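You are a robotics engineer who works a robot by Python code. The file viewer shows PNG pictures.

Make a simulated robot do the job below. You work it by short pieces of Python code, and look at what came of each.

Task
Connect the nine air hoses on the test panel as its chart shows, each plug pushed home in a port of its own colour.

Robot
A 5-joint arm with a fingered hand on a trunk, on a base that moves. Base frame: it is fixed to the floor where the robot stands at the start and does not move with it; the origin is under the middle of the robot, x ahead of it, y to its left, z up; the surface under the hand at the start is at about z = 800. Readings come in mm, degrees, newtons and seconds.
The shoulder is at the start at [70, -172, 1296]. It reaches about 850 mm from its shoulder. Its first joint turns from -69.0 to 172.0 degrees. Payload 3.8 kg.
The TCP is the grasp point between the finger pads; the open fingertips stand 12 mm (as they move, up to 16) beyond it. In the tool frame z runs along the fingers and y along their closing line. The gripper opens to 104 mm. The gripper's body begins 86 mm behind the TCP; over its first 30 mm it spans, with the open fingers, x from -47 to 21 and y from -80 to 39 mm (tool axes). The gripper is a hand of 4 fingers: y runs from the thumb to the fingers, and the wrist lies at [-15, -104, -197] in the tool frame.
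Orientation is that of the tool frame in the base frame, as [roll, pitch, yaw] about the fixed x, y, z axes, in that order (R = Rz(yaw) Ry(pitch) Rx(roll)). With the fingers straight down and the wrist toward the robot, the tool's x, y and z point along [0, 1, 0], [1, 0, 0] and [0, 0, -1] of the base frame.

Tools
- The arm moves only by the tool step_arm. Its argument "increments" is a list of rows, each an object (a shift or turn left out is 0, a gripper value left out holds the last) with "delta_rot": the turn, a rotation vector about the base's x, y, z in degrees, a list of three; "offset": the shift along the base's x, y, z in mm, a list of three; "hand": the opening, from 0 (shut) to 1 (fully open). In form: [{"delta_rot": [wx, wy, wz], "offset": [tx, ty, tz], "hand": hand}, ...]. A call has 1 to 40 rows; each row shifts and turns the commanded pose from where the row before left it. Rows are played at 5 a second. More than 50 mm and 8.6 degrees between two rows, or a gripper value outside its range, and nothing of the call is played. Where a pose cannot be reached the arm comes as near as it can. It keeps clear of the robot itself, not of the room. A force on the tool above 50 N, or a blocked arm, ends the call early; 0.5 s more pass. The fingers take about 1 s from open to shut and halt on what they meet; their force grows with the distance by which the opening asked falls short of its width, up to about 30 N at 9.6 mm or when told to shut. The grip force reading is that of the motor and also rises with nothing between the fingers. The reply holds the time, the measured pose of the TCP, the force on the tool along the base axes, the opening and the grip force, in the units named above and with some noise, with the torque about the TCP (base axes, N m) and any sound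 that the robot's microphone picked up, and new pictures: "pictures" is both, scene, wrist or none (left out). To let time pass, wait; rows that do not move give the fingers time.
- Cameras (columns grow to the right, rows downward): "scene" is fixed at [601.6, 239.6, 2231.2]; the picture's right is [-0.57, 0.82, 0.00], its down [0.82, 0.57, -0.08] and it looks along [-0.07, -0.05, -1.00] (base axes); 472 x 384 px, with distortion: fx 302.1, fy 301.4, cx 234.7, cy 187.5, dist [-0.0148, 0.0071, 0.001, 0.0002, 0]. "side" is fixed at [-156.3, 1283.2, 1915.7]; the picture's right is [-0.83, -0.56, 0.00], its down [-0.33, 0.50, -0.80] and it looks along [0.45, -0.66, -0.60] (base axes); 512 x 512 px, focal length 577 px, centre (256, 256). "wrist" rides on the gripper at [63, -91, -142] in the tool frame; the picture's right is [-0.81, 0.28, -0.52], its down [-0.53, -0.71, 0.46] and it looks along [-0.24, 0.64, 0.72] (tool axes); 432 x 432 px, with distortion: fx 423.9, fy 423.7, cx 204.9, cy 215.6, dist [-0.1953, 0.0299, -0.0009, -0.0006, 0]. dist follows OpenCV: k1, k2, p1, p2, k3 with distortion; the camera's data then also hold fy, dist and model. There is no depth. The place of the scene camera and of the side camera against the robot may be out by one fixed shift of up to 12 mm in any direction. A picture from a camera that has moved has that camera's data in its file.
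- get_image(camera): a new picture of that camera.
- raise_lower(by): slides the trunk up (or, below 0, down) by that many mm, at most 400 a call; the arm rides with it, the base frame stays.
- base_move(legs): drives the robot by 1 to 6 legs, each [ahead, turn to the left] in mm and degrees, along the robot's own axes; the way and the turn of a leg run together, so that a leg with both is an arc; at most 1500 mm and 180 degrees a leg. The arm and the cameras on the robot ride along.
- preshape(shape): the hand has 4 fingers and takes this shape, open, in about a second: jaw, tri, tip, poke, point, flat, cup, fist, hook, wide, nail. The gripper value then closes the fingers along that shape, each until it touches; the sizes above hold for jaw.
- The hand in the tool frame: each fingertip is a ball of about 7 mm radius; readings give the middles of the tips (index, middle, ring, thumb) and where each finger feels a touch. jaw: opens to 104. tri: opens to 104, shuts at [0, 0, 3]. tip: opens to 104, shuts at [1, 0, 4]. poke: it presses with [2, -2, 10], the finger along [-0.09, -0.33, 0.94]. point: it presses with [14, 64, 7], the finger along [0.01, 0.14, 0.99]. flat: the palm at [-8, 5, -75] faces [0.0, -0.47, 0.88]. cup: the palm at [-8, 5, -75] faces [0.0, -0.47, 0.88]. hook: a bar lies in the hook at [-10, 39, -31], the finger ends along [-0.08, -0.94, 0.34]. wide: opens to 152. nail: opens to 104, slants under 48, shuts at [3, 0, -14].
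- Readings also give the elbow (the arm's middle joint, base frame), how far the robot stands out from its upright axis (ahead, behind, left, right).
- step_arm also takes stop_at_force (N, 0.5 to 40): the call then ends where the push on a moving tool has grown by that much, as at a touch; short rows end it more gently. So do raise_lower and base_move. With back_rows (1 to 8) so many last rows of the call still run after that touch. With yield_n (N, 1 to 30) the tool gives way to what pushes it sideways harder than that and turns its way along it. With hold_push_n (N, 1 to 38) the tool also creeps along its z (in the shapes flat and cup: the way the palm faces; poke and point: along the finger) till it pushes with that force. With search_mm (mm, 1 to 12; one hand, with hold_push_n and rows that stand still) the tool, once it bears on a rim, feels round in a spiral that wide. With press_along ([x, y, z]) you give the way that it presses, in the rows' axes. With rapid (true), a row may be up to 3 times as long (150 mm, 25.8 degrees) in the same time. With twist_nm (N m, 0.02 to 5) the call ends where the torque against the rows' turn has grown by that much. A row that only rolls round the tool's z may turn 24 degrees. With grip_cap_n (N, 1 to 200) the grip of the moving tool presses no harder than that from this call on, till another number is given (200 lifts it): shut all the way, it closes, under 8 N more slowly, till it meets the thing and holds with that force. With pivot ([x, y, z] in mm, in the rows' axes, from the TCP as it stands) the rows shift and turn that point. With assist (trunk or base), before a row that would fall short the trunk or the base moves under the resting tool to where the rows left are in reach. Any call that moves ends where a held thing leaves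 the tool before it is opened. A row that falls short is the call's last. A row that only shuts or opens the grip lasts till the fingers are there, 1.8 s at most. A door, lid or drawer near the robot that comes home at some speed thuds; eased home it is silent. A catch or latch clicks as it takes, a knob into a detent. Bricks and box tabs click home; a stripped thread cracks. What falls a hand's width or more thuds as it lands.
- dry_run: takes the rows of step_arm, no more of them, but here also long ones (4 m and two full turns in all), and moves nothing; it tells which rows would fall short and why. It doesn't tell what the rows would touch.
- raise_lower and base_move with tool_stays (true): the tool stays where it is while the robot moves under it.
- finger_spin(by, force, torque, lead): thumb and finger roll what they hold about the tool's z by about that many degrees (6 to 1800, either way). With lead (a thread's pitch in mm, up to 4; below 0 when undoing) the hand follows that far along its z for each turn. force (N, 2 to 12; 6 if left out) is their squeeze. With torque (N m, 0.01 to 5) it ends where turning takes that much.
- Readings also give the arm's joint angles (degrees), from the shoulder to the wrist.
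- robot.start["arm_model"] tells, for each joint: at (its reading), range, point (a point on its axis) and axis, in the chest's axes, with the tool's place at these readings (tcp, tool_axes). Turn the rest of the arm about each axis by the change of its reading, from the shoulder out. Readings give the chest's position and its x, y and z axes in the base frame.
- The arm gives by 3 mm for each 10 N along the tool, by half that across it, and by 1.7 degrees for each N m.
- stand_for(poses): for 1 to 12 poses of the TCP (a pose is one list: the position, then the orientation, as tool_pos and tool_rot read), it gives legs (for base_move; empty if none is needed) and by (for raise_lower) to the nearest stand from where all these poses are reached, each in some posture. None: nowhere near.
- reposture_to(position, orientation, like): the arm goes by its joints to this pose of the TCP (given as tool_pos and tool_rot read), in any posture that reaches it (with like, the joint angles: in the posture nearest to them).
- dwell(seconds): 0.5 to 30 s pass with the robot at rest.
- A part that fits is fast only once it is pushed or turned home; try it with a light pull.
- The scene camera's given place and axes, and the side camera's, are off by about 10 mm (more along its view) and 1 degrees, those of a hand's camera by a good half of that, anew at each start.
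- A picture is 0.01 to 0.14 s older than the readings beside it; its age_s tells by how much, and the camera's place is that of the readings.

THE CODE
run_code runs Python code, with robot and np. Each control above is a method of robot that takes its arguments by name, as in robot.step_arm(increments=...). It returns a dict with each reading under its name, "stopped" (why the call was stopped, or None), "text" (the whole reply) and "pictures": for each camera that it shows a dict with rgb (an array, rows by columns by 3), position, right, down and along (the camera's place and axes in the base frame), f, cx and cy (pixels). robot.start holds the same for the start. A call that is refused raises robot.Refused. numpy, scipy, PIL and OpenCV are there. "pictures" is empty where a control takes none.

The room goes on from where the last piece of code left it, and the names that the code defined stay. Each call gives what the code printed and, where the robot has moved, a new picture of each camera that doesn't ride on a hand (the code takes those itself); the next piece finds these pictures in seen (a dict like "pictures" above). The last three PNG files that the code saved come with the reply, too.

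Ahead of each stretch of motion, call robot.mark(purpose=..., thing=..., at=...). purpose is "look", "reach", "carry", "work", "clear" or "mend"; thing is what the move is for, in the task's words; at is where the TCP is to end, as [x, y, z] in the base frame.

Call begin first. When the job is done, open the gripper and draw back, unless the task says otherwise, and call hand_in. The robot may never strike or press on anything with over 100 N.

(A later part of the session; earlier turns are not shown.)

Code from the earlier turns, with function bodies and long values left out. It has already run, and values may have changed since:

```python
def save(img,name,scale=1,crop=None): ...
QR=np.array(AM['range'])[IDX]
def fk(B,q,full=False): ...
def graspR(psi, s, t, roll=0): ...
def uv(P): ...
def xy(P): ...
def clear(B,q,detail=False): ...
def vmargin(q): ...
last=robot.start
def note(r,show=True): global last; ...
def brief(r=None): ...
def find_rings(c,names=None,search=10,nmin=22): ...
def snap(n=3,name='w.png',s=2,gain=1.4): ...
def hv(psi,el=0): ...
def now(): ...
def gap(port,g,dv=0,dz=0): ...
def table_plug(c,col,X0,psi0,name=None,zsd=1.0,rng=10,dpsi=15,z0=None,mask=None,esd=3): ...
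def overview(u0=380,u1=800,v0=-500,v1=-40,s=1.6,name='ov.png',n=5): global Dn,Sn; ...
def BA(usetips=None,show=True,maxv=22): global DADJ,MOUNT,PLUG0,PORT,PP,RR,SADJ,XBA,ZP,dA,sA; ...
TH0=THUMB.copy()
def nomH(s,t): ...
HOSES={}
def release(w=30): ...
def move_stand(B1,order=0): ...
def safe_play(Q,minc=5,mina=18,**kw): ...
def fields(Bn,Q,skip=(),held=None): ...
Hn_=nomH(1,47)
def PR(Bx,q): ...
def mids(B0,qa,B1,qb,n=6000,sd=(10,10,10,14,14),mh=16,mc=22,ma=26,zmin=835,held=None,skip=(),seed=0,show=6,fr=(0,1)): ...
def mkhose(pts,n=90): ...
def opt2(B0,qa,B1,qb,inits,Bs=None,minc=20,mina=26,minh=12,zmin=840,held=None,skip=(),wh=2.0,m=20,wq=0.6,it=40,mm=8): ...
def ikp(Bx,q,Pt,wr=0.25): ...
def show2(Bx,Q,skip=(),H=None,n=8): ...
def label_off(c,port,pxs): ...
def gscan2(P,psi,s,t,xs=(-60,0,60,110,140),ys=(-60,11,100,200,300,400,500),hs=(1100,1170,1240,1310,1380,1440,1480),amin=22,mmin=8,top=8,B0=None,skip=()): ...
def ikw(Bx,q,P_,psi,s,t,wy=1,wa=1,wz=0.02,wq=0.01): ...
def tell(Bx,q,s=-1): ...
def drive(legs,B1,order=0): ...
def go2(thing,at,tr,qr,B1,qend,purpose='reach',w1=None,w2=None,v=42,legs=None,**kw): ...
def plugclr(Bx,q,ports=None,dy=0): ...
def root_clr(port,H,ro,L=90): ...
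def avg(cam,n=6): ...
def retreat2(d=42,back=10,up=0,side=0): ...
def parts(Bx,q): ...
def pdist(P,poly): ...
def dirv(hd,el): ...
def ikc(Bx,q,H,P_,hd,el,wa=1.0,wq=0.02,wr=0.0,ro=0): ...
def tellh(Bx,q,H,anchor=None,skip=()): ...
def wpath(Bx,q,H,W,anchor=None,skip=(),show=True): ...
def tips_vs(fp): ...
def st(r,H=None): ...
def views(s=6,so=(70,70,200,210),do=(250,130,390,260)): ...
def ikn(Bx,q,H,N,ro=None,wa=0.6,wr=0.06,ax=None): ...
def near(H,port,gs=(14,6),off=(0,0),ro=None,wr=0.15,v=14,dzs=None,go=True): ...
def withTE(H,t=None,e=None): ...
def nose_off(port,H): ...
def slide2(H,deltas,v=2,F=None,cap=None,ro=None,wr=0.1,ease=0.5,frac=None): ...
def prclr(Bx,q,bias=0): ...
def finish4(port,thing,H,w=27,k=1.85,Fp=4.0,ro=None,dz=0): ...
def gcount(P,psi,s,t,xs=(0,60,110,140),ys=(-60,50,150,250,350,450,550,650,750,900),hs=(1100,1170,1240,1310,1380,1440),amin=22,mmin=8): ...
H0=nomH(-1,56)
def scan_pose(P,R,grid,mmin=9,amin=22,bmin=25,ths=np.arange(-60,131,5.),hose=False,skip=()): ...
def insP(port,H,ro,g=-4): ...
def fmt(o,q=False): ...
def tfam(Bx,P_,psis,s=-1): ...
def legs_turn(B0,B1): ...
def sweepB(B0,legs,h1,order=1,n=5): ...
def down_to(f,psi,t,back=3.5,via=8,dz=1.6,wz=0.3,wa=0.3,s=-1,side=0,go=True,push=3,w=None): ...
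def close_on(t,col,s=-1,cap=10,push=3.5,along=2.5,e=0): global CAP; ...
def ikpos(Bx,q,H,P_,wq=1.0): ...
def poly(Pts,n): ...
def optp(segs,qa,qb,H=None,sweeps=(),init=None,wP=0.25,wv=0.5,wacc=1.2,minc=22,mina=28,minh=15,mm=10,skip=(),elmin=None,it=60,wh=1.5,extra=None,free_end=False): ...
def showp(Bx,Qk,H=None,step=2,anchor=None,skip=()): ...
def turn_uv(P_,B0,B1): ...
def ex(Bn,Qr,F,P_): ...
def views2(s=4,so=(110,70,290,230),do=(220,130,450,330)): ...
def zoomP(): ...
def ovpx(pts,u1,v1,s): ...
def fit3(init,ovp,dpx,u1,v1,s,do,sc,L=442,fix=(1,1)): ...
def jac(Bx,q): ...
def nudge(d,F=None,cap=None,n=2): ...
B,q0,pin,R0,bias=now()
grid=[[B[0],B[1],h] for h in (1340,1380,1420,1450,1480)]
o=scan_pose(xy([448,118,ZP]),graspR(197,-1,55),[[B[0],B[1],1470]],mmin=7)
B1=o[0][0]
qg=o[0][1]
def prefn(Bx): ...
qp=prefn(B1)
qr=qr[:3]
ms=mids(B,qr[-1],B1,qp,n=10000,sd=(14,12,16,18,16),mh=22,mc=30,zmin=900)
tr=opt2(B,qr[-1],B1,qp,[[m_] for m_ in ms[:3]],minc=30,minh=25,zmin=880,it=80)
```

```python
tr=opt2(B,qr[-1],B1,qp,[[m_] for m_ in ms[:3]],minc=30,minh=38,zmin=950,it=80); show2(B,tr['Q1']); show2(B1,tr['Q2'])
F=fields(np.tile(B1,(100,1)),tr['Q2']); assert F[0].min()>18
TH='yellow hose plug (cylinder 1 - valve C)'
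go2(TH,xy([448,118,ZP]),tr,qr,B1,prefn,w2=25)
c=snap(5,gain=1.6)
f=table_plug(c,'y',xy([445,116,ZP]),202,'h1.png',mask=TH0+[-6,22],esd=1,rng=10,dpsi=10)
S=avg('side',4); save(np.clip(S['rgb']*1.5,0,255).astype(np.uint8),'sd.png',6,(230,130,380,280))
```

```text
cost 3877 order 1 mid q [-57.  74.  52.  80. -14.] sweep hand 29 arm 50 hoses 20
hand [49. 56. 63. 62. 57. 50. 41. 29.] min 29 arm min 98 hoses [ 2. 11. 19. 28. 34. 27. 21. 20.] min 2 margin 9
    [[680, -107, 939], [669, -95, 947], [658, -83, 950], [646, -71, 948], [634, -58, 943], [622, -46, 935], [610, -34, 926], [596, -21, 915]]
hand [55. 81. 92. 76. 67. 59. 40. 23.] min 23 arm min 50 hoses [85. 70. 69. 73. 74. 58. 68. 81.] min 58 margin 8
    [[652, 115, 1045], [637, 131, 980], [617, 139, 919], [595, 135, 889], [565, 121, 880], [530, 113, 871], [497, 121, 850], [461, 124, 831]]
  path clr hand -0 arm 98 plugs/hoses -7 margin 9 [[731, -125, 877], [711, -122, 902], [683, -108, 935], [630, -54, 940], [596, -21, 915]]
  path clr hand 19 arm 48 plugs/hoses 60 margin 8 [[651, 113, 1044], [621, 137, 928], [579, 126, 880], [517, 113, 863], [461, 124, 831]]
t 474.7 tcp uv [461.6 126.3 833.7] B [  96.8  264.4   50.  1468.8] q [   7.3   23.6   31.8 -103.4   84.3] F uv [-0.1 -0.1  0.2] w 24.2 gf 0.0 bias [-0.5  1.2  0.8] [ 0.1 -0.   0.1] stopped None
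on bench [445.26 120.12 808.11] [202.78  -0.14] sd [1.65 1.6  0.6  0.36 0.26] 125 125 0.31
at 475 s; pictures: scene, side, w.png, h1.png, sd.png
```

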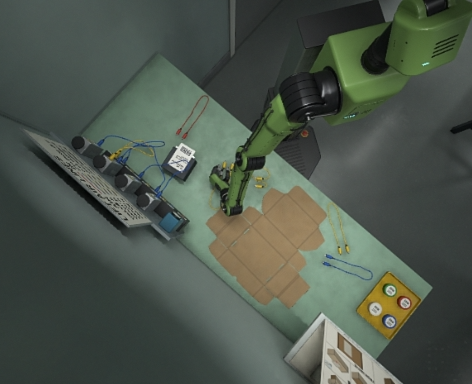

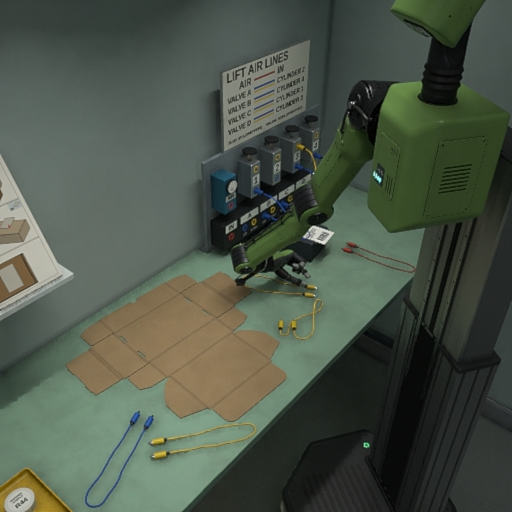

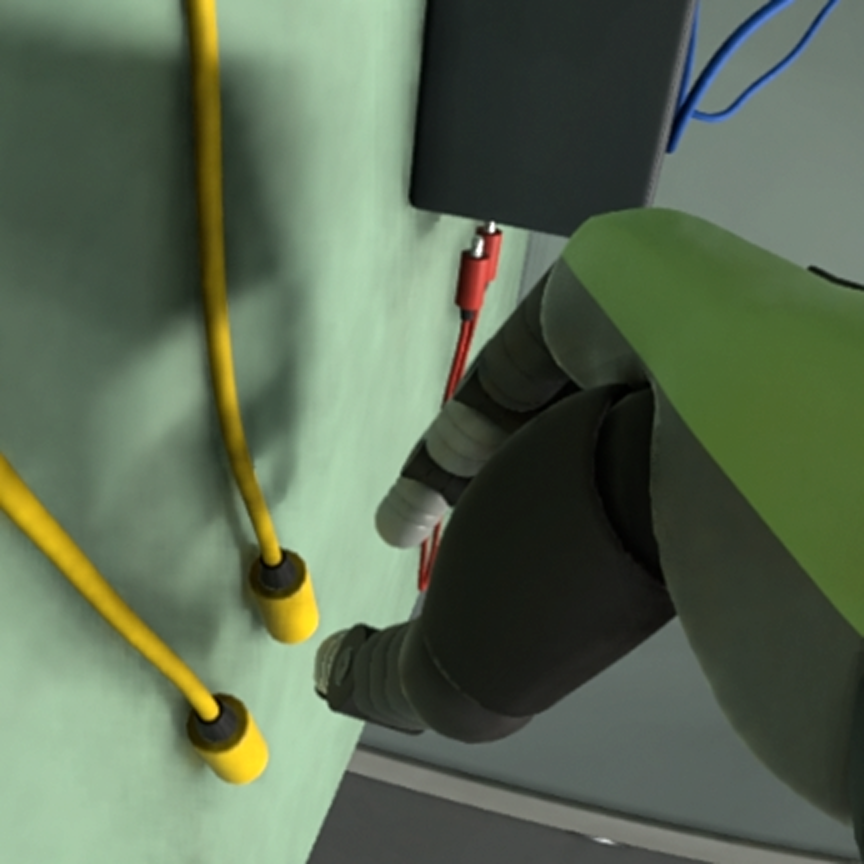

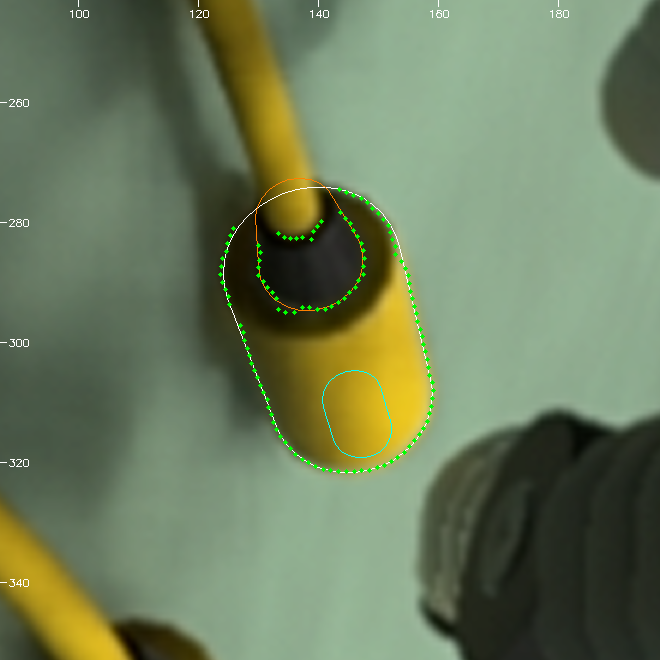

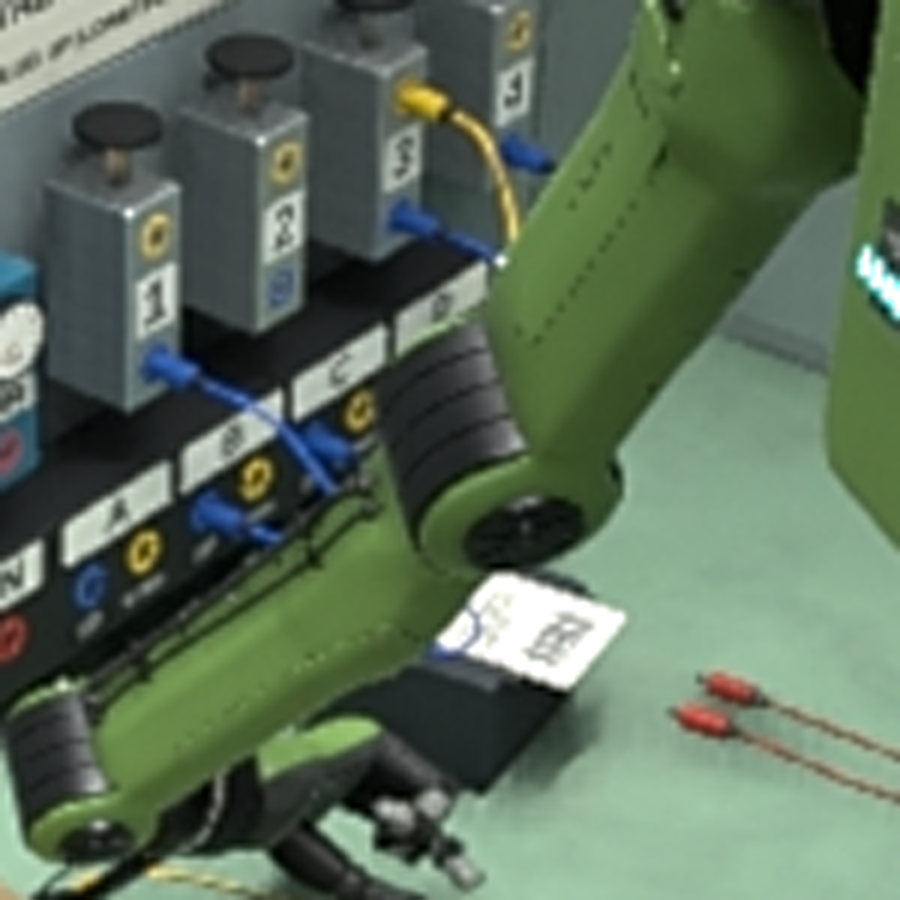

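```python
import inspect
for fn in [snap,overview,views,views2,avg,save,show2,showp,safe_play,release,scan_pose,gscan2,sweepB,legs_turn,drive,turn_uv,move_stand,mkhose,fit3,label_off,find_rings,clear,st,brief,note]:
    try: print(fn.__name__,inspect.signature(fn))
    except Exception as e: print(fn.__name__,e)
c=snap(2,gain=1.5,name='w.png')
overview(250,800,-450,450,1.3)
print(f['X'],uv(f['X']),f['x'][3]); down_to(f,197,55,back=4,wz=0.05,wa=0.5,go=False)
```

```text
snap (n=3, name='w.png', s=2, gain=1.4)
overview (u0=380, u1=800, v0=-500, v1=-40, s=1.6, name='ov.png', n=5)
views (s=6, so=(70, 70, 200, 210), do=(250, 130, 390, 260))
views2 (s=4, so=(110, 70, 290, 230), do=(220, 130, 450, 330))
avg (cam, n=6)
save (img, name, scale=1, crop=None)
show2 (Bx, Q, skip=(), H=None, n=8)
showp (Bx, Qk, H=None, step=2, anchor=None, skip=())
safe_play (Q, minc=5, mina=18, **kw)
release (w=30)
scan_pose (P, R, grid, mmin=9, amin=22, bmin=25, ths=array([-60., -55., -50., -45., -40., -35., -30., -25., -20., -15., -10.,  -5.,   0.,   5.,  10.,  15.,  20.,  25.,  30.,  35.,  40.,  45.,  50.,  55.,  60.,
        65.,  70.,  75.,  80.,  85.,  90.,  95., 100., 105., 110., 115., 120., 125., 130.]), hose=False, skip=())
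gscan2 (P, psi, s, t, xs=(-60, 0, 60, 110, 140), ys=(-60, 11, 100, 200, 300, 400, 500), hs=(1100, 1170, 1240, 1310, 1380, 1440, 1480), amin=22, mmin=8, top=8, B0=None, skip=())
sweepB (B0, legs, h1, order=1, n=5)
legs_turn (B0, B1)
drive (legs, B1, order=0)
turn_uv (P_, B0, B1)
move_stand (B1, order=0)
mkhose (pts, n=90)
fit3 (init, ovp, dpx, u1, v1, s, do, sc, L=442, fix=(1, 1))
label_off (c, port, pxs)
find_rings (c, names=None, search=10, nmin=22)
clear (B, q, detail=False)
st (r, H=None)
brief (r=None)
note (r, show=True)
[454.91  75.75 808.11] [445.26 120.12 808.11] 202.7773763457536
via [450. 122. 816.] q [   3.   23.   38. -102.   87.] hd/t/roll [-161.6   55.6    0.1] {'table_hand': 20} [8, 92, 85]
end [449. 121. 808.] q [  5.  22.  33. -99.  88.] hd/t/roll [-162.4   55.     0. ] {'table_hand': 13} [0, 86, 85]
at 475 s; pictures: w.png
```

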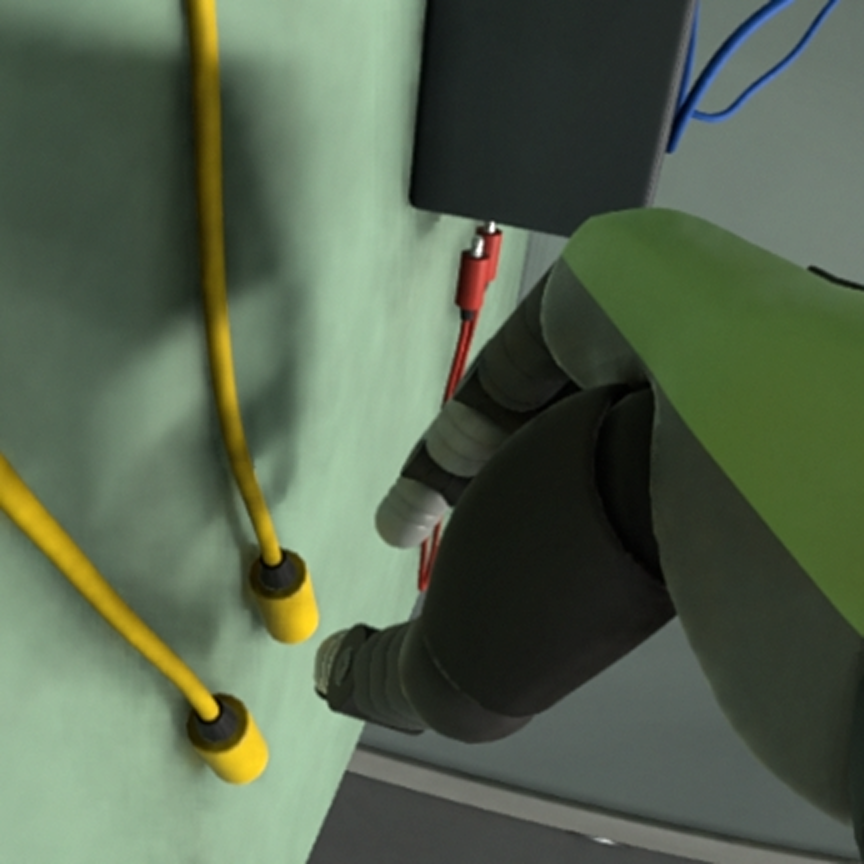

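View /tmp/ov.png

```text
The path /tmp/ov.png does not exist. Please provide a valid path.
```

```python
import os
print(os.getcwd())
r_=overview(250,800,-450,450,1.3)
from PIL import Image
save(np.array(Image.open('ov.png')),'ov2.png')
views2()
print(last['text'] if 'text' in last else last.keys())
```

```text
/workdir/runs/start0
time_s: 474.7
tool_pos: [471.8, 80.3, 833.7]
tool_rot: [179.5, 59.0, 16.2]
ft_force: [-0.1, -0.1, 0.2]
ft_torque: [0.0, -0.01, -0.02]
gripper_width: 24.2
grasp_force: 0.0
shape: tip
fingertips: [[-0.6, 20.4, 4.2], [-7.4, -2.3, -46.6], [-25.1, -6.6, -55.0], [-0.2, -19.2, 3.1]]
joint angles: [7.3, 23.6, 0.0, 31.8, 0.0, -103.4, 84.3]
elbow: [421.9, 173.8, 1163.5]
joints allow a turn about the tool's z of: [0.0, 0.0]
trunk travel left (down, up): [-921.0, 19.0]
robot x, y, heading: [94.4, 265.4, 49.9]
stands out: [342.0, 272.0, 309.0, 485.0]
chest position: [96.8, 264.4, 1468.8]
chest axes: [[0.6426, 0.7662, 0.0001], [-0.7662, 0.6426, 0.0002], [0.0, -0.0002, 1.0]]
at 475 s; pictures: sd.png, sc.png
```

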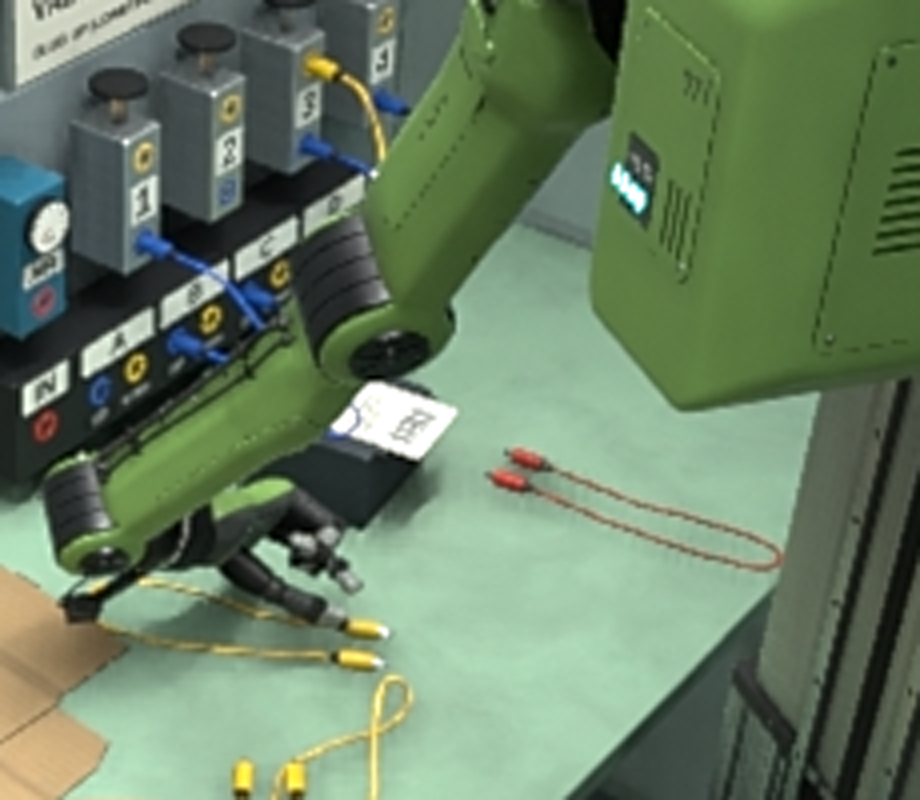

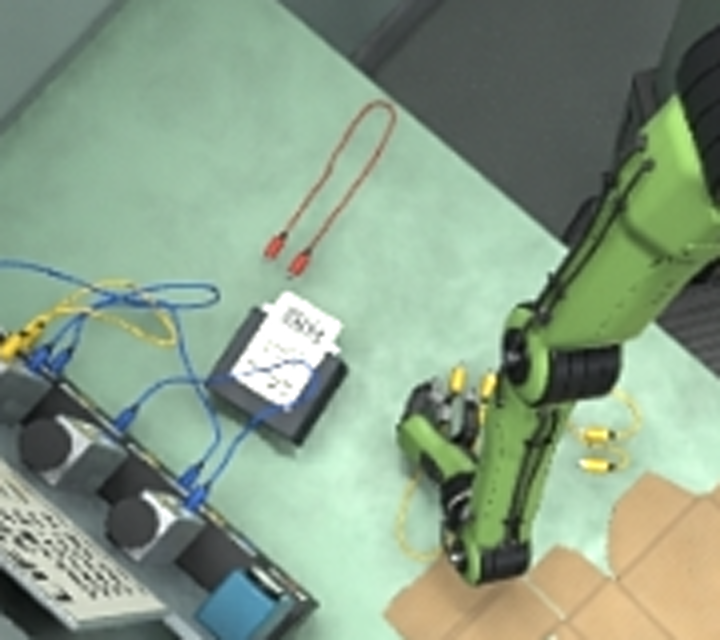

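```python
down_to(f,197,55,back=4,wz=0.05,wa=0.5)
c=snap(2,gain=1.5)
```

```text
via [450. 122. 816.] q [   3.   23.   38. -102.   87.] hd/t/roll [-161.6   55.6    0.1] {'table_hand': 20} [8, 92, 85]
end [449. 121. 808.] q [  5.  22.  33. -99.  88.] hd/t/roll [-162.4   55.     0. ] {'table_hand': 13} [0, 86, 85]
None [0.4, -0.6, 0.4] [None, None, None, [2.3, -23.4, 11.8]] z 808.1
t 477.3 F [0.2, 1.0, 4.3] w 20.0 gf 0.9 tips [1.5, 11.9, 2.7] [0.2, -14.9, 2.3] touch [[2.9, 11.0, 8.4], None, None, [1.8, -10.0, 3.7]] z 807.3 None
index/thumb along [-4.5 -6.6] across [ 12.7 -14. ] z [807.  808.3]
at 478 s; pictures: scene, side, w.png
```

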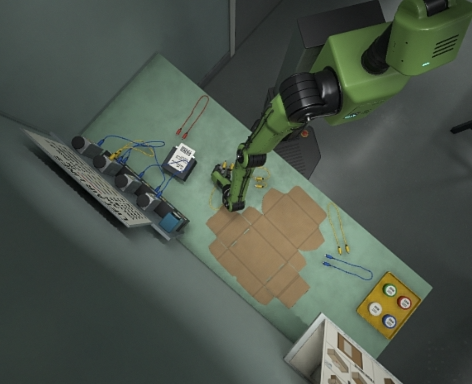

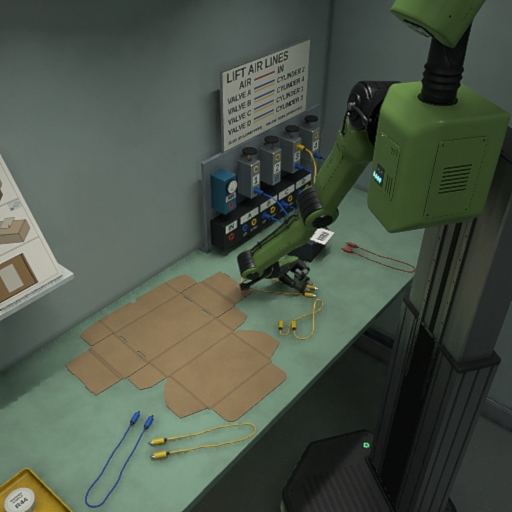

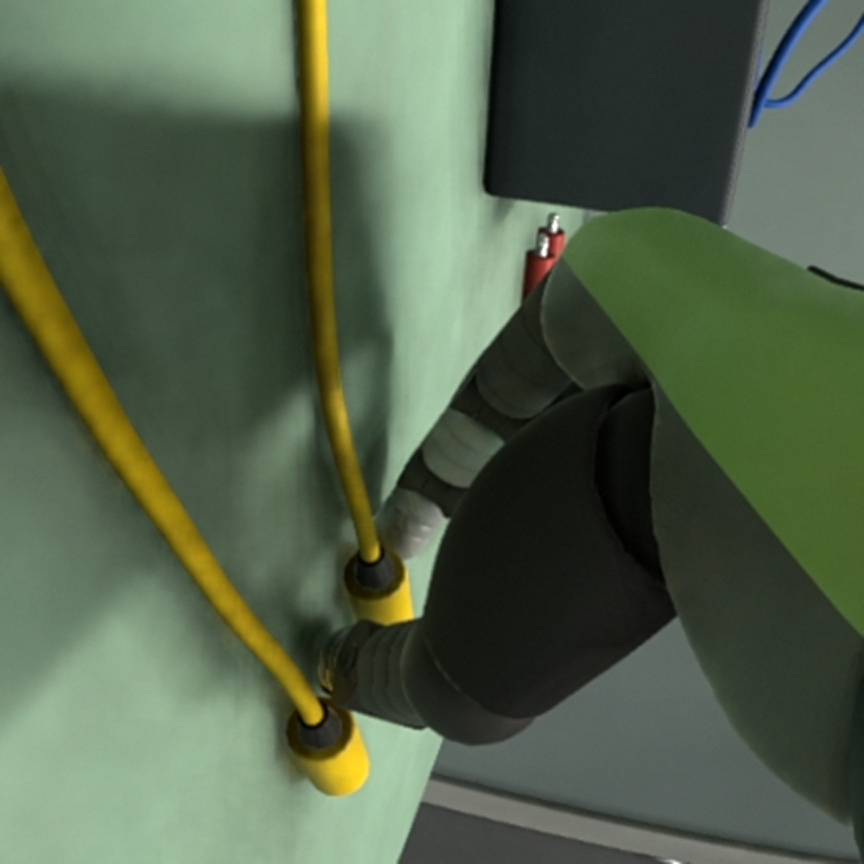

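```python
H=close_on(55,'y',along=4,e=2)
print(H)
```

```text
t 478.8 F [1.2, -0.5, 3.5] w 14.6 gf 10.3 tips [1.5, 11.9, 2.7] [0.0, -11.5, 1.8] touch [[2.1, 8.5, 6.3], None, None, [1.0, -6.0, 1.9]] z 807.5 [ 1.7 -0.1]
in hand [-1.73  0.57  8.16 58.56  2.46] sd [0.42 0.55 0.98 0.59 1.21] 56 57 0.42
rings {}
plug centre from the tips middle: along 6.4, outward 1.0; tips apart 23.5 w 14.6 gf 10.3 [[2.1, 8.5, 6.3], None, None, [1.0, -6.0, 1.9]]
   e from the tips 0.0
{'s': -1, 'X': array([-1.73,  0.57,  8.16]), 'a': array([-0.52,  0.04,  0.85]), 't': np.float64(58.56207903906563), 'e': np.float64(2.4598035327287)}
at 479 s; pictures: scene, side, w.png, h1.png
```

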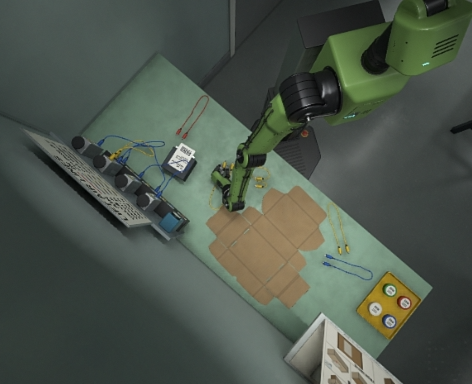

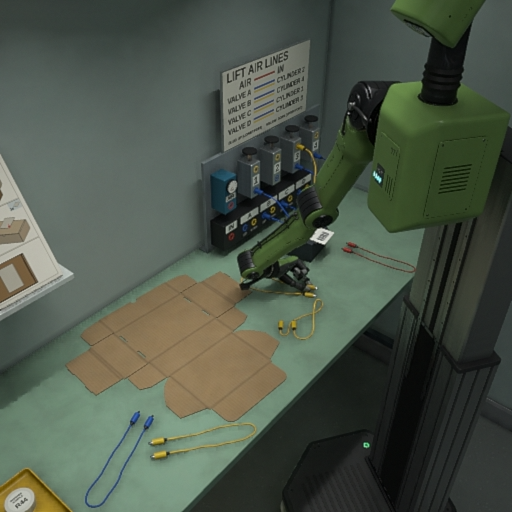

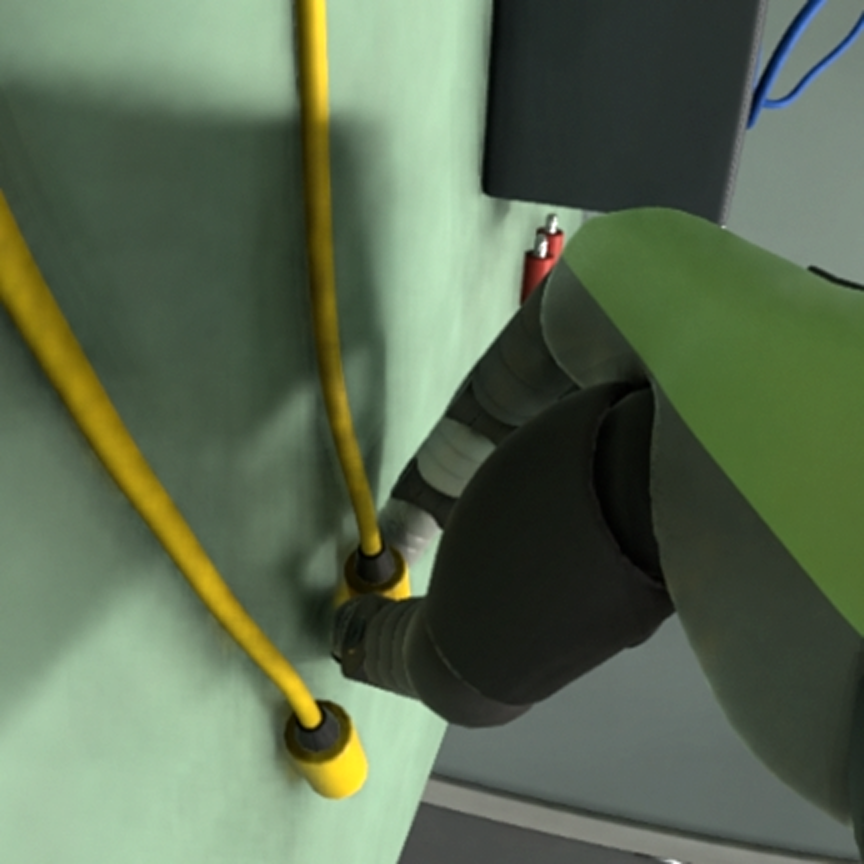

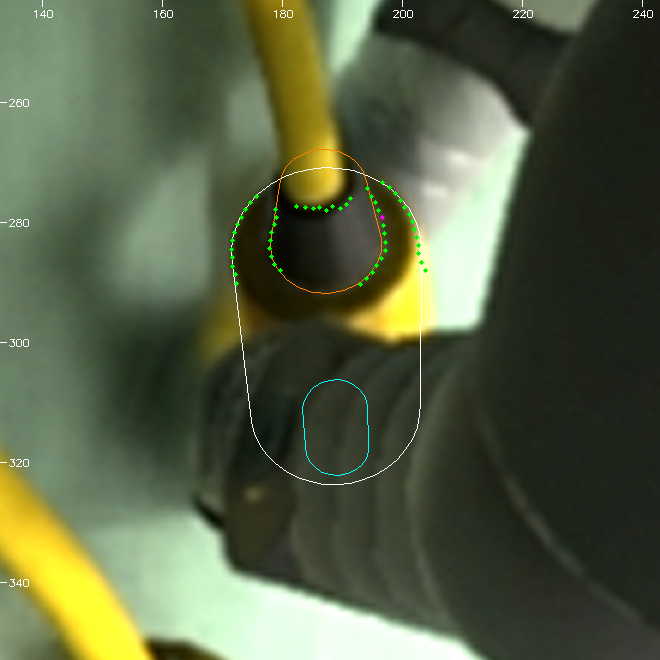

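```python
B,q0,pin,R0,bias=now()
print(B,q0.round(0),bias.round(1))
for ro in (-60,-70,-80):
    for g in (22,-4):
        qb=ikn(B,np.array([-44,64,96,-78,-58.]),H,gap('1y',g),ro,wr=0.05); print(ro,g,tellh(B,qb,H,anchor=(450,158,807)), round(float(vmargin(qb[None])[0])))
qb=ikn(B,np.array([-44,64,96,-78,-58.]),H,gap('1y',24),-75,wr=0.05)
print(parts(B,qb))
p,R=fk(B,q0)[:2]; X0=uv(p+R@H['X']); p,R=fk(B,qb)[:2]; X1=uv(p+R@H['X']); print(X0,X1)
pts=[X0,X0+[2,0,30],(480,95,920),(570,55,1020),(650,28,1058),X1]
Qs=optp([(B,poly(pts,16))],q0,qb,H,elmin=-35)
showp(B,Qs[0],H,step=1,anchor=(450,158,807))
```

```text
[  96.6   265.4    50.01 1469.3 ] [  5.  22.  32. -98.  88.] [-0.4 -0.6 -0.1]
-60 22 [ 699.   21. 1063.] hd -0 el -0 roll -87 q [-60.  73. 105. -75. -36.] [22, 168, 44] {} L 367 bend 52 az -31 6
-60 -4 [ 725.   21. 1063.] hd -0 el -0 roll -85 q [-53.  69. 100. -74. -46.] [-4, 142, 37] {} L 384 bend 49 az -34 13
-70 22 [ 699.   21. 1063.] hd -0 el -0 roll -87 q [-61.  74. 105. -75. -35.] [22, 168, 44] {} L 367 bend 52 az -31 5
-70 -4 [ 725.   21. 1063.] hd -0 el -0 roll -85 q [-53.  70. 100. -74. -45.] [-4, 142, 37] {} L 384 bend 49 az -34 13
-80 22 [ 699.   21. 1063.] hd -0 el -0 roll -87 q [-61.  74. 105. -74. -34.] [22, 169, 44] {} L 367 bend 52 az -30 5
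-80 -4 [ 725.   21. 1063.] hd -0 el -0 roll -85 q [-54.  70. 100. -73. -44.] [-4, 143, 37] {} L 384 bend 49 az -33 12
{'x': array([-0.52, -0.85, -0.01]), 'y': array([ 0.04, -0.02, -1.  ]), 'z': array([ 0.85, -0.52,  0.04]), 'cam': array([ 532.,   46., 1147.]), 'wrist': array([ 525.,  141., 1158.])}
[445.54 119.3  806.81] [ 697.16   20.86 1062.72]
cost 11591
   [446. 119. 807.] hd -154 el -4 roll -0 q [  5.  22.  32. -98.  88.] [-1, 86, 85] {'table_hand': 12} L 33 bend 96 az 178
   [449. 119. 829.] hd -152 el 3 roll -4 q [   5.   23.   35. -103.   79.] [19, 96, 82] {'table_hand': 29} L 39 bend 95 az 144
   [456.  89. 850.] hd -149 el 8 roll -6 q [   3.   26.   37. -105.   71.] [39, 103, 51] {} L 74 bend 80 az 142
   [465. -37. 909.] hd -149 el 18 roll 1 q [  -6.   34.   36. -107.   65.] [24, 100, 4] {'printer_hand': 28, 'label_hand': 26} L 209 bend 64 az 159
   [524.  11. 908.] hd -138 el 12 roll -8 q [  -5.   36.   47. -106.   57.] [20, 71, 3] {'printer_hand': 25} L 187 bend 78 az 142
   [527.   8. 911.] hd -128 el 13 roll -15 q [ -10.   36.   56. -105.   49.] [21, 86, 3] {'printer_hand': 24} L 188 bend 69 az 136
   [529.   8. 921.] hd -117 el 13 roll -22 q [ -15.   37.   66. -105.   41.] [29, 104, 0] {} L 191 bend 59 az 125
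   [511. -57. 955.] hd -107 el 22 roll -27 q [ -27.   40.   73. -105.   33.] [51, 130, 10] {} L 247 bend 33 az 124
   [549. -36. 979.] hd -92 el 19 roll -33 q [ -31.   44.   84. -104.   25.] [74, 134, 13] {} L 257 bend 34 az 103
   [582.  -8. 998.] hd -77 el 15 roll -38 q [ -34.   48.   94. -101.   17.] [90, 144, 25] {} L 266 bend 38 az 87
   [ 603.   10. 1016.] hd -62 el 13 roll -45 q [-38.  52. 101. -97.   9.] [81, 162, 37] {} L 279 bend 38 az 69
   [ 617.   24. 1028.] hd -48 el 11 roll -52 q [-43.  56. 106. -93.   0.] [82, 178, 42] {} L 288 bend 38 az 49
   [ 632.   29. 1039.] hd -35 el 10 roll -60 q [-48.  60. 109. -88.  -8.] [83, 186, 46] {} L 303 bend 39 az 28
   [ 651.   27. 1050.] hd -22 el 8 roll -69 q [-52.  65. 109. -84. -17.] [71, 185, 47] {} L 323 bend 41 az 7
   [ 674.   24. 1057.] hd -11 el 5 roll -78 q [-56.  69. 108. -80. -25.] [47, 179, 46] {} L 344 bend 45 az -12
   [ 697.   21. 1063.] hd -0 el -0 roll -87 q [-62.  75. 106. -74. -33.] [24, 171, 45] {} L 366 bend 53 az -30
at 479 s; pictures: none, as the robot has not moved
```

```python
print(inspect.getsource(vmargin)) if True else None
print(QR)
Hn_=nomH(-1,55)
for th in (25,30,35,40,45,50):
    for h in (1469,):
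        Bx=np.array([96.6,265.4,th,h])
        s='%d %d: '%(th,h)
        for g in (24,-4):
            qb=ikn(Bx,np.array([-44,64,96,-78,-58.]),H,gap('1y',g),-75,wr=0.03); print(s,'1y',g,tellh(Bx,qb,H), round(float(vmargin(qb[None])[0])))
        qg=ikw(Bx,q0,[434,148,808.5],202,-1,55,1,0.5,0.05); print(s,'twin',tell(Bx,qg), round(float(vmargin(qg[None])[0])))
    for h in (1260,1300,1340,1400):
        Bx=np.array([96.6,265.4,th,h])
        qb=ikn(Bx,np.array([-20,60,60,-60,-20.]),Hn_,gap('Cy',10),-20,wr=0.03); print('    ',h,'Cy',tellh(Bx,qb,Hn_), round(float(vmargin(qb[None])[0])))
```

```text
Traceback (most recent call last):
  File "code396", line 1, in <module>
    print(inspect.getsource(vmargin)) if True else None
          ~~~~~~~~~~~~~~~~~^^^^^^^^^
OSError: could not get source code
at 479 s; pictures: none, as the robot has not moved
```

```python
print(QR)
Hn_=nomH(-1,55)
for th in (25,30,35,40,45,50):
    for h in (1469,):
        Bx=np.array([96.6,265.4,th,h])
        s='%d %d: '%(th,h)
        for g in (24,-4):
            qb=ikn(Bx,np.array([-44,64,96,-78,-58.]),H,gap('1y',g),-75,wr=0.03); print(s,'1y',g,tellh(Bx,qb,H), round(float(vmargin(qb[None])[0])))
        qg=ikw(Bx,q0,[434,148,808.5],202,-1,55,1,0.5,0.05); print(s,'twin',tell(Bx,qg), round(float(vmargin(qg[None])[0])))
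    for h in (1260,1300,1340,1400):
        Bx=np.array([96.6,265.4,th,h])
        qb=ikn(Bx,np.array([-20,60,60,-60,-20.]),Hn_,gap('Cy',10),-20,wr=0.03); print('    ',h,'Cy',tellh(Bx,qb,Hn_), round(float(vmargin(qb[None])[0])))
```

```text
[[ -66.  170.]
 [ -23.  147.]
 [   2.  144.]
 [-115.  115.]
 [-172.  172.]]
25 1469:  1y 24 [ 697.   21. 1063.] hd 0 el 0 roll -71 q [-19.  48. 108. -64. -82.] [24, 187, 48] {} 36
25 1469:  1y -4 [ 725.   21. 1063.] hd 0 el 0 roll -73 q [-12.  46. 102. -64. -89.] [-4, 161, 45] {} 42
25 1469:  twin [434. 148. 809.] q [ 28.  13.  13. -95. 105.] hd/t/roll [161.3  45.1  -1.9] {'table_hand': 17} [0, 115, 85] 11
     1260 Cy [ 711. -172.  870.] hd -0 el -0 roll -87 q [-31.  66.  88. -54. -77.] [-13, 42, -9] {'table_hand': 25, 'printer_hand': -13} 35
     1300 Cy [ 711. -172.  870.] hd 0 el 0 roll -87 q [-27.  60.  82. -45. -79.] [-13, 55, -10] {'table_hand': 27, 'printer_hand': -13} 39
     1340 Cy [ 711. -172.  870.] hd -0 el 0 roll -82 q [-22.  54.  74. -38. -83.] [-10, 64, -13] {'printer_hand': -10} 44
     1400 Cy [ 711. -172.  870.] hd -0 el 0 roll -78 q [-13.  46.  58. -25. -90.] [-3, 73, -11] {'printer_hand': -3} 53
30 1469:  1y 24 [ 697.   21. 1063.] hd 0 el -0 roll -72 q [-28.  57. 109. -64. -68.] [24, 186, 48] {} 35
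30 1469:  1y -4 [ 725.   21. 1063.] hd 0 el 0 roll -75 q [-21.  53. 103. -64. -77.] [-4, 159, 44] {} 41
30 1469:  twin [434. 148. 809.] q [ 26.  15.  13. -96. 101.] hd/t/roll [167.5  47.6  -1.4] {'table_hand': 16} [0, 108, 85] 11
     1260 Cy [ 711. -172.  870.] hd -0 el -0 roll -85 q [-45.  73.  88. -54. -61.] [-13, 37, -10] {'table_hand': 24, 'printer_hand': -13} 21
     1300 Cy [ 711. -172.  870.] hd -0 el -0 roll -73 q [-54.  79.  82. -30. -35.] [0, 82, -13] {'printer_hand': 0} 12
     1340 Cy [ 711. -172.  870.] hd 0 el 1 roll -79 q [-33.  61.  74. -33. -66.] [-6, 69, -13] {'printer_hand': -6} 33
     1400 Cy [ 711. -172.  870.] hd -0 el 0 roll -76 q [-21.  50.  58. -22. -78.] [-1, 76, -10] {'printer_hand': -1} 45
35 1469:  1y 24 [ 697.   21. 1063.] hd -0 el -0 roll -73 q [-41.  68. 109. -63. -50.] [24, 185, 48] {} 25
35 1469:  1y -4 [ 725.   21. 1063.] hd 0 el 0 roll -78 q [-31.  61. 103. -64. -65.] [-4, 157, 43] {} 35
35 1469:  twin [434. 148. 809.] q [ 23.  17.  14. -96.  98.] hd/t/roll [173.8  50.2  -0.9] {'table_hand': 15} [0, 101, 85] 12
     1260 Cy [ 711. -172.  870.] hd -0 el -0 roll -82 q [-58.  79.  87. -55. -46.] [-13, 30, -11] {'table_hand': 21, 'printer_hand': -13, 'printer_arm': 28} 8
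     1300 Cy [ 711. -172.  870.] hd -1 el -1 roll -84 q [-57.  76.  82. -40. -39.] [-9, 65, -13] {'printer_hand': -9} 9
     1340 Cy [ 711. -172.  870.] hd -1 el -1 roll -73 q [-49.  68.  74. -25. -43.] [1, 85, -16] {'printer_hand': 1} 17
     1400 Cy [ 711. -172.  870.] hd 0 el 0 roll -70 q [-31.  54.  57. -15. -62.] [0, 85, -15] {'printer_hand': 0} 35
40 1469:  1y 24 [ 697.   21. 1063.] hd -0 el -0 roll -77 q [-53.  77. 109. -65. -35.] [24, 182, 47] {} 13
40 1469:  1y -4 [ 725.   21. 1063.] hd 0 el 0 roll -81 q [-41.  68. 103. -66. -52.] [-4, 154, 42] {} 25
40 1469:  twin [434. 148. 809.] q [ 20.  18.  16. -96.  94.] hd/t/roll [-179.9   52.7   -0.4] {'table_hand': 14} [0, 93, 85] 14
     1260 Cy [ 711. -172.  870.] hd -1 el -1 roll -76 q [-62.  76.  85. -59. -45.] [-12, 17, -13] {'table_hand': 15, 'printer_hand': -12, 'printer_arm': 15, 'label_arm': 26} 4
     1300 Cy [ 711. -171.  871.] hd -1 el -2 roll -88 q [-60.  74.  80. -45. -40.] [-11, 52, -7] {'table_hand': 28, 'printer_hand': -11} 6
     1340 Cy [ 712. -171.  871.] hd -2 el -3 roll -80 q [-53.  67.  73. -32. -42.] [-2, 76, -12] {'printer_hand': -2} 13
     1400 Cy [ 711. -172.  870.] hd -0 el 0 roll -43 q [-38.  57.  41.  22. -35.] [10, 125, -4] {'printer_hand': 24} 28
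45 1469:  1y 24 [ 697.   21. 1063.] hd -0 el -0 roll -83 q [-60.  79. 108. -69. -29.] [24, 177, 47] {} 6
45 1469:  1y -4 [ 725.   21. 1063.] hd -0 el 0 roll -86 q [-49.  71. 102. -69. -45.] [-4, 149, 40] {} 17
45 1469:  twin [434. 148. 809.] q [ 14.  19.  24. -99.  92.] hd/t/roll [-172.2   54.8   -0.1] {'table_hand': 13} [0, 87, 85] 16
     1260 Cy [ 712. -171.  871.] hd -3 el -1 roll -70 q [-62.  71.  81. -63. -49.] [-16, 2, -23] {'table_hand': 8, 'printer_hand': -16, 'printer_arm': 0, 'label_arm': 17} 4
     1300 Cy [ 712. -171.  871.] hd -2 el -2 roll -83 q [-62.  70.  78. -49. -41.] [-10, 40, -11] {'table_hand': 24, 'printer_hand': -10} 4
     1340 Cy [ 712. -171.  871.] hd -3 el -3 roll -84 q [-57.  66.  71. -35. -39.] [-6, 69, -12] {'printer_hand': -6} 9
     1400 Cy [ 712. -171.  872.] hd -1 el -4 roll -68 q [-46.  57.  55. -10. -43.] [4, 100, -13] {'printer_hand': 4} 20
50 1469:  1y 24 [ 697.   21. 1063.] hd -0 el -0 roll -87 q [-62.  75. 106. -74. -33.] [24, 171, 45] {} 4
50 1469:  1y -4 [ 725.   21. 1063.] hd -0 el -0 roll -85 q [-54.  70. 100. -73. -44.] [-4, 143, 37] {} 12
50 1469:  twin [434. 148. 809.] q [   4.   20.   37. -103.   90.] hd/t/roll [-163.4   55.    -0. ] {'table_hand': 13} [0, 87, 85] 12
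     1260 Cy [ 712. -170.  871.] hd -4 el -2 roll -64 q [-62.  66.  77. -66. -51.] [-26, -12, -26] {'table_hand': 3, 'printer_hand': -26, 'printer_arm': -14, 'label_arm': 11} 4
     1300 Cy [ 712. -171.  871.] hd -3 el -3 roll -77 q [-62.  65.  74. -52. -44.] [-9, 26, -12] {'table_hand': 19, 'printer_hand': -9, 'printer_arm': 24} 4
     1340 Cy [ 712. -171.  872.] hd -3 el -4 roll -86 q [-60.  63.  69. -37. -38.] [-8, 61, -10] {'printer_hand': -8} 6
     1400 Cy [ 712. -171.  872.] hd -3 el -5 roll -74 q [-49.  55.  53. -16. -42.] [3, 94, -15] {'printer_hand': 3} 17
at 479 s; pictures: none, as the robot has not moved
```

```python
for th in (25,30,35,40):
    for h in (1260,1300,1340,1380,1420):
        Bx=np.array([96.6,265.4,th,h])
        for g in (20,-4):
            qb=ikn(Bx,np.array([-35,60,40,50,-10.]),Hn_,gap('Cy',g),-20,wr=0.03); print(th,h,g,tellh(Bx,qb,Hn_), round(float(vmargin(qb[None])[0])))
print([ (k,) for k in HOSES])
```

```text
25 1260 20 [ 701. -172.  870.] hd 0 el -0 roll -1 q [-32.  71.  40.  61.  -3.] [20, 149, -16] {} 34
25 1260 -4 [ 725. -172.  870.] hd 0 el -0 roll -12 q [-36.  75.  48.  48.  -6.] [-4, 127, -16] {'manifold_hand': 25} 30
25 1300 20 [ 701. -172.  870.] hd 0 el 0 roll -17 q [-39.  72.  52.  41. -13.] [20, 149, -12] {} 27
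25 1300 -4 [ 725. -172.  869.] hd -1 el 2 roll -38 q [-44.  77.  67.  12. -22.] [-4, 126, -10] {'manifold_hand': 26, 'printer_hand': 26} 22
25 1340 20 [ 701. -171.  868.] hd -1 el 6 roll -40 q [-37.  66.  66.   8. -36.] [18, 108, -10] {'printer_hand': 18} 29
25 1340 -4 [ 725. -172.  870.] hd 0 el 0 roll -83 q [-17.  53.  70. -37. -87.] [-4, 61, -11] {'table_hand': 29, 'manifold_hand': 25, 'printer_hand': 1} 49
25 1380 20 [ 701. -172.  870.] hd 0 el 0 roll -78 q [-19.  50.  67. -30. -84.] [-9, 72, -13] {'printer_hand': -9} 47
25 1380 -4 [ 725. -172.  870.] hd -0 el 0 roll -80 q [-12.  48.  60. -29. -92.] [-4, 68, -10] {'manifold_hand': 25, 'printer_hand': 3} 54
25 1420 20 [ 701. -172.  870.] hd -0 el 0 roll -75 q [-12.  45.  55. -21. -90.] [-9, 76, -10] {'printer_hand': -9} 53
25 1420 -4 [ 725. -172.  870.] hd -0 el 0 roll -78 q [ -4.  43.  47. -20. -97.] [-4, 73, -9] {'manifold_hand': 25, 'printer_hand': 5} 45
30 1260 20 [ 701. -172.  870.] hd 0 el -0 roll 3 q [-28.  67.  24.  74.  -1.] [20, 142, -10] {} 22
30 1260 -4 [ 725. -172.  870.] hd 0 el -0 roll -4 q [-32.  70.  31.  64.  -4.] [-4, 126, -11] {'manifold_hand': 25} 29
30 1300 20 [ 701. -172.  870.] hd 0 el -0 roll -7 q [-34.  66.  34.  59.  -9.] [20, 151, -12] {} 32
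30 1300 -4 [ 725. -172.  870.] hd 0 el -0 roll -17 q [-38.  70.  43.  46. -12.] [-4, 125, -17] {'manifold_hand': 25} 28
30 1340 20 [ 701. -172.  870.] hd -0 el 0 roll -24 q [-40.  66.  48.  36. -20.] [20, 149, -19] {} 26
30 1340 -4 [ 725. -172.  869.] hd -1 el 3 roll -42 q [-40.  67.  60.  11. -31.] [-4, 116, -7] {'manifold_hand': 26, 'printer_hand': 23} 26
30 1380 20 [ 701. -172.  870.] hd 0 el 1 roll -74 q [-29.  55.  67. -25. -69.] [-9, 78, -9] {'printer_hand': -9} 37
30 1380 -4 [ 725. -172.  870.] hd 0 el 0 roll -79 q [-21.  52.  60. -27. -80.] [-4, 70, -10] {'manifold_hand': 25, 'printer_hand': 4} 45
30 1420 20 [ 701. -172.  870.] hd -0 el 0 roll -73 q [-20.  48.  54. -18. -78.] [-9, 80, -10] {'printer_hand': -9} 46
30 1420 -4 [ 725. -172.  870.] hd -0 el 0 roll -76 q [-12.  46.  47. -17. -87.] [-4, 75, -8] {'manifold_hand': 25, 'printer_hand': 6} 45
35 1260 20 [ 701. -172.  870.] hd 0 el -0 roll 3 q [-27.  64.  11.  82.  -2.] [20, 143, -12] {} 9
35 1260 -4 [ 725. -172.  870.] hd 0 el -0 roll -3 q [-30.  67.  18.  73.  -3.] [-4, 125, -10] {'manifold_hand': 25} 16
35 1300 20 [ 701. -172.  870.] hd 0 el -0 roll -5 q [-31.  63.  20.  70.  -9.] [20, 150, -15] {} 18
35 1300 -4 [ 725. -172.  870.] hd 0 el -0 roll -12 q [-34.  65.  27.  60. -11.] [-4, 127, -16] {'manifold_hand': 25} 25
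35 1340 20 [ 701. -172.  870.] hd 0 el -0 roll -16 q [-35.  62.  30.  54. -17.] [20, 149, -12] {} 28
35 1340 -4 [ 725. -172.  870.] hd -0 el 0 roll -26 q [-39.  65.  40.  39. -20.] [-4, 125, -14] {'manifold_hand': 25} 27
35 1380 20 [ 701. -172.  870.] hd -0 el 0 roll -35 q [-40.  61.  46.  27. -29.] [20, 136, -13] {'printer_hand': 29} 26
35 1380 -4 [ 725. -172.  870.] hd 0 el 1 roll -74 q [-31.  56.  60. -21. -64.] [-4, 77, -7] {'manifold_hand': 25, 'printer_hand': 7} 35
35 1420 20 [ 701. -172.  870.] hd 0 el 1 roll -67 q [-29.  52.  53. -10. -63.] [-8, 89, -14] {'printer_hand': -8} 37
35 1420 -4 [ 725. -172.  870.] hd 0 el 0 roll -74 q [-20.  49.  46. -14. -75.] [-4, 79, -7] {'manifold_hand': 25, 'printer_hand': 8} 44
40 1260 20 [ 702. -173.  871.] hd 3 el -3 roll -5 q [-33.  64.   6.  84.  -5.] [20, 136, -15] {} 4
40 1260 -4 [ 725. -172.  870.] hd 0 el -0 roll -6 q [-29.  64.   6.  79.  -5.] [-4, 126, -13] {'manifold_hand': 25} 4
40 1300 20 [ 701. -172.  870.] hd 0 el -0 roll -8 q [-29.  60.   8.  76. -10.] [20, 151, -12] {} 6
40 1300 -4 [ 725. -172.  870.] hd 0 el -0 roll -13 q [-32.  62.  14.  68. -11.] [-4, 126, -16] {'manifold_hand': 25} 12
40 1340 20 [ 701. -172.  870.] hd 0 el -0 roll -16 q [-32.  58.  17.  63. -17.] [20, 149, -11] {} 15
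40 1340 -4 [ 725. -172.  870.] hd -0 el -0 roll -22 q [-35.  61.  24.  53. -18.] [-4, 125, -18] {'manifold_hand': 25} 22
40 1380 20 [ 701. -172.  870.] hd -0 el 0 roll -27 q [-35.  57.  28.  46. -26.] [20, 146, -15] {} 26
40 1380 -4 [ 725. -172.  870.] hd -0 el 0 roll -39 q [-39.  59.  39.  27. -30.] [-4, 125, -11] {'manifold_hand': 25, 'printer_hand': 27} 27
40 1420 20 [ 701. -172.  870.] hd -0 el 0 roll -49 q [-36.  54.  41.  16. -43.] [15, 116, -10] {'printer_hand': 15} 30
40 1420 -4 [ 725. -172.  870.] hd 0 el 1 roll -68 q [-28.  51.  44.  -5. -61.] [-4, 87, -7] {'manifold_hand': 25, 'printer_hand': 14} 38
[('3b',), ('b2',), ('y1',), ('b3',)]
at 479 s; pictures: none, as the robot has not moved
```

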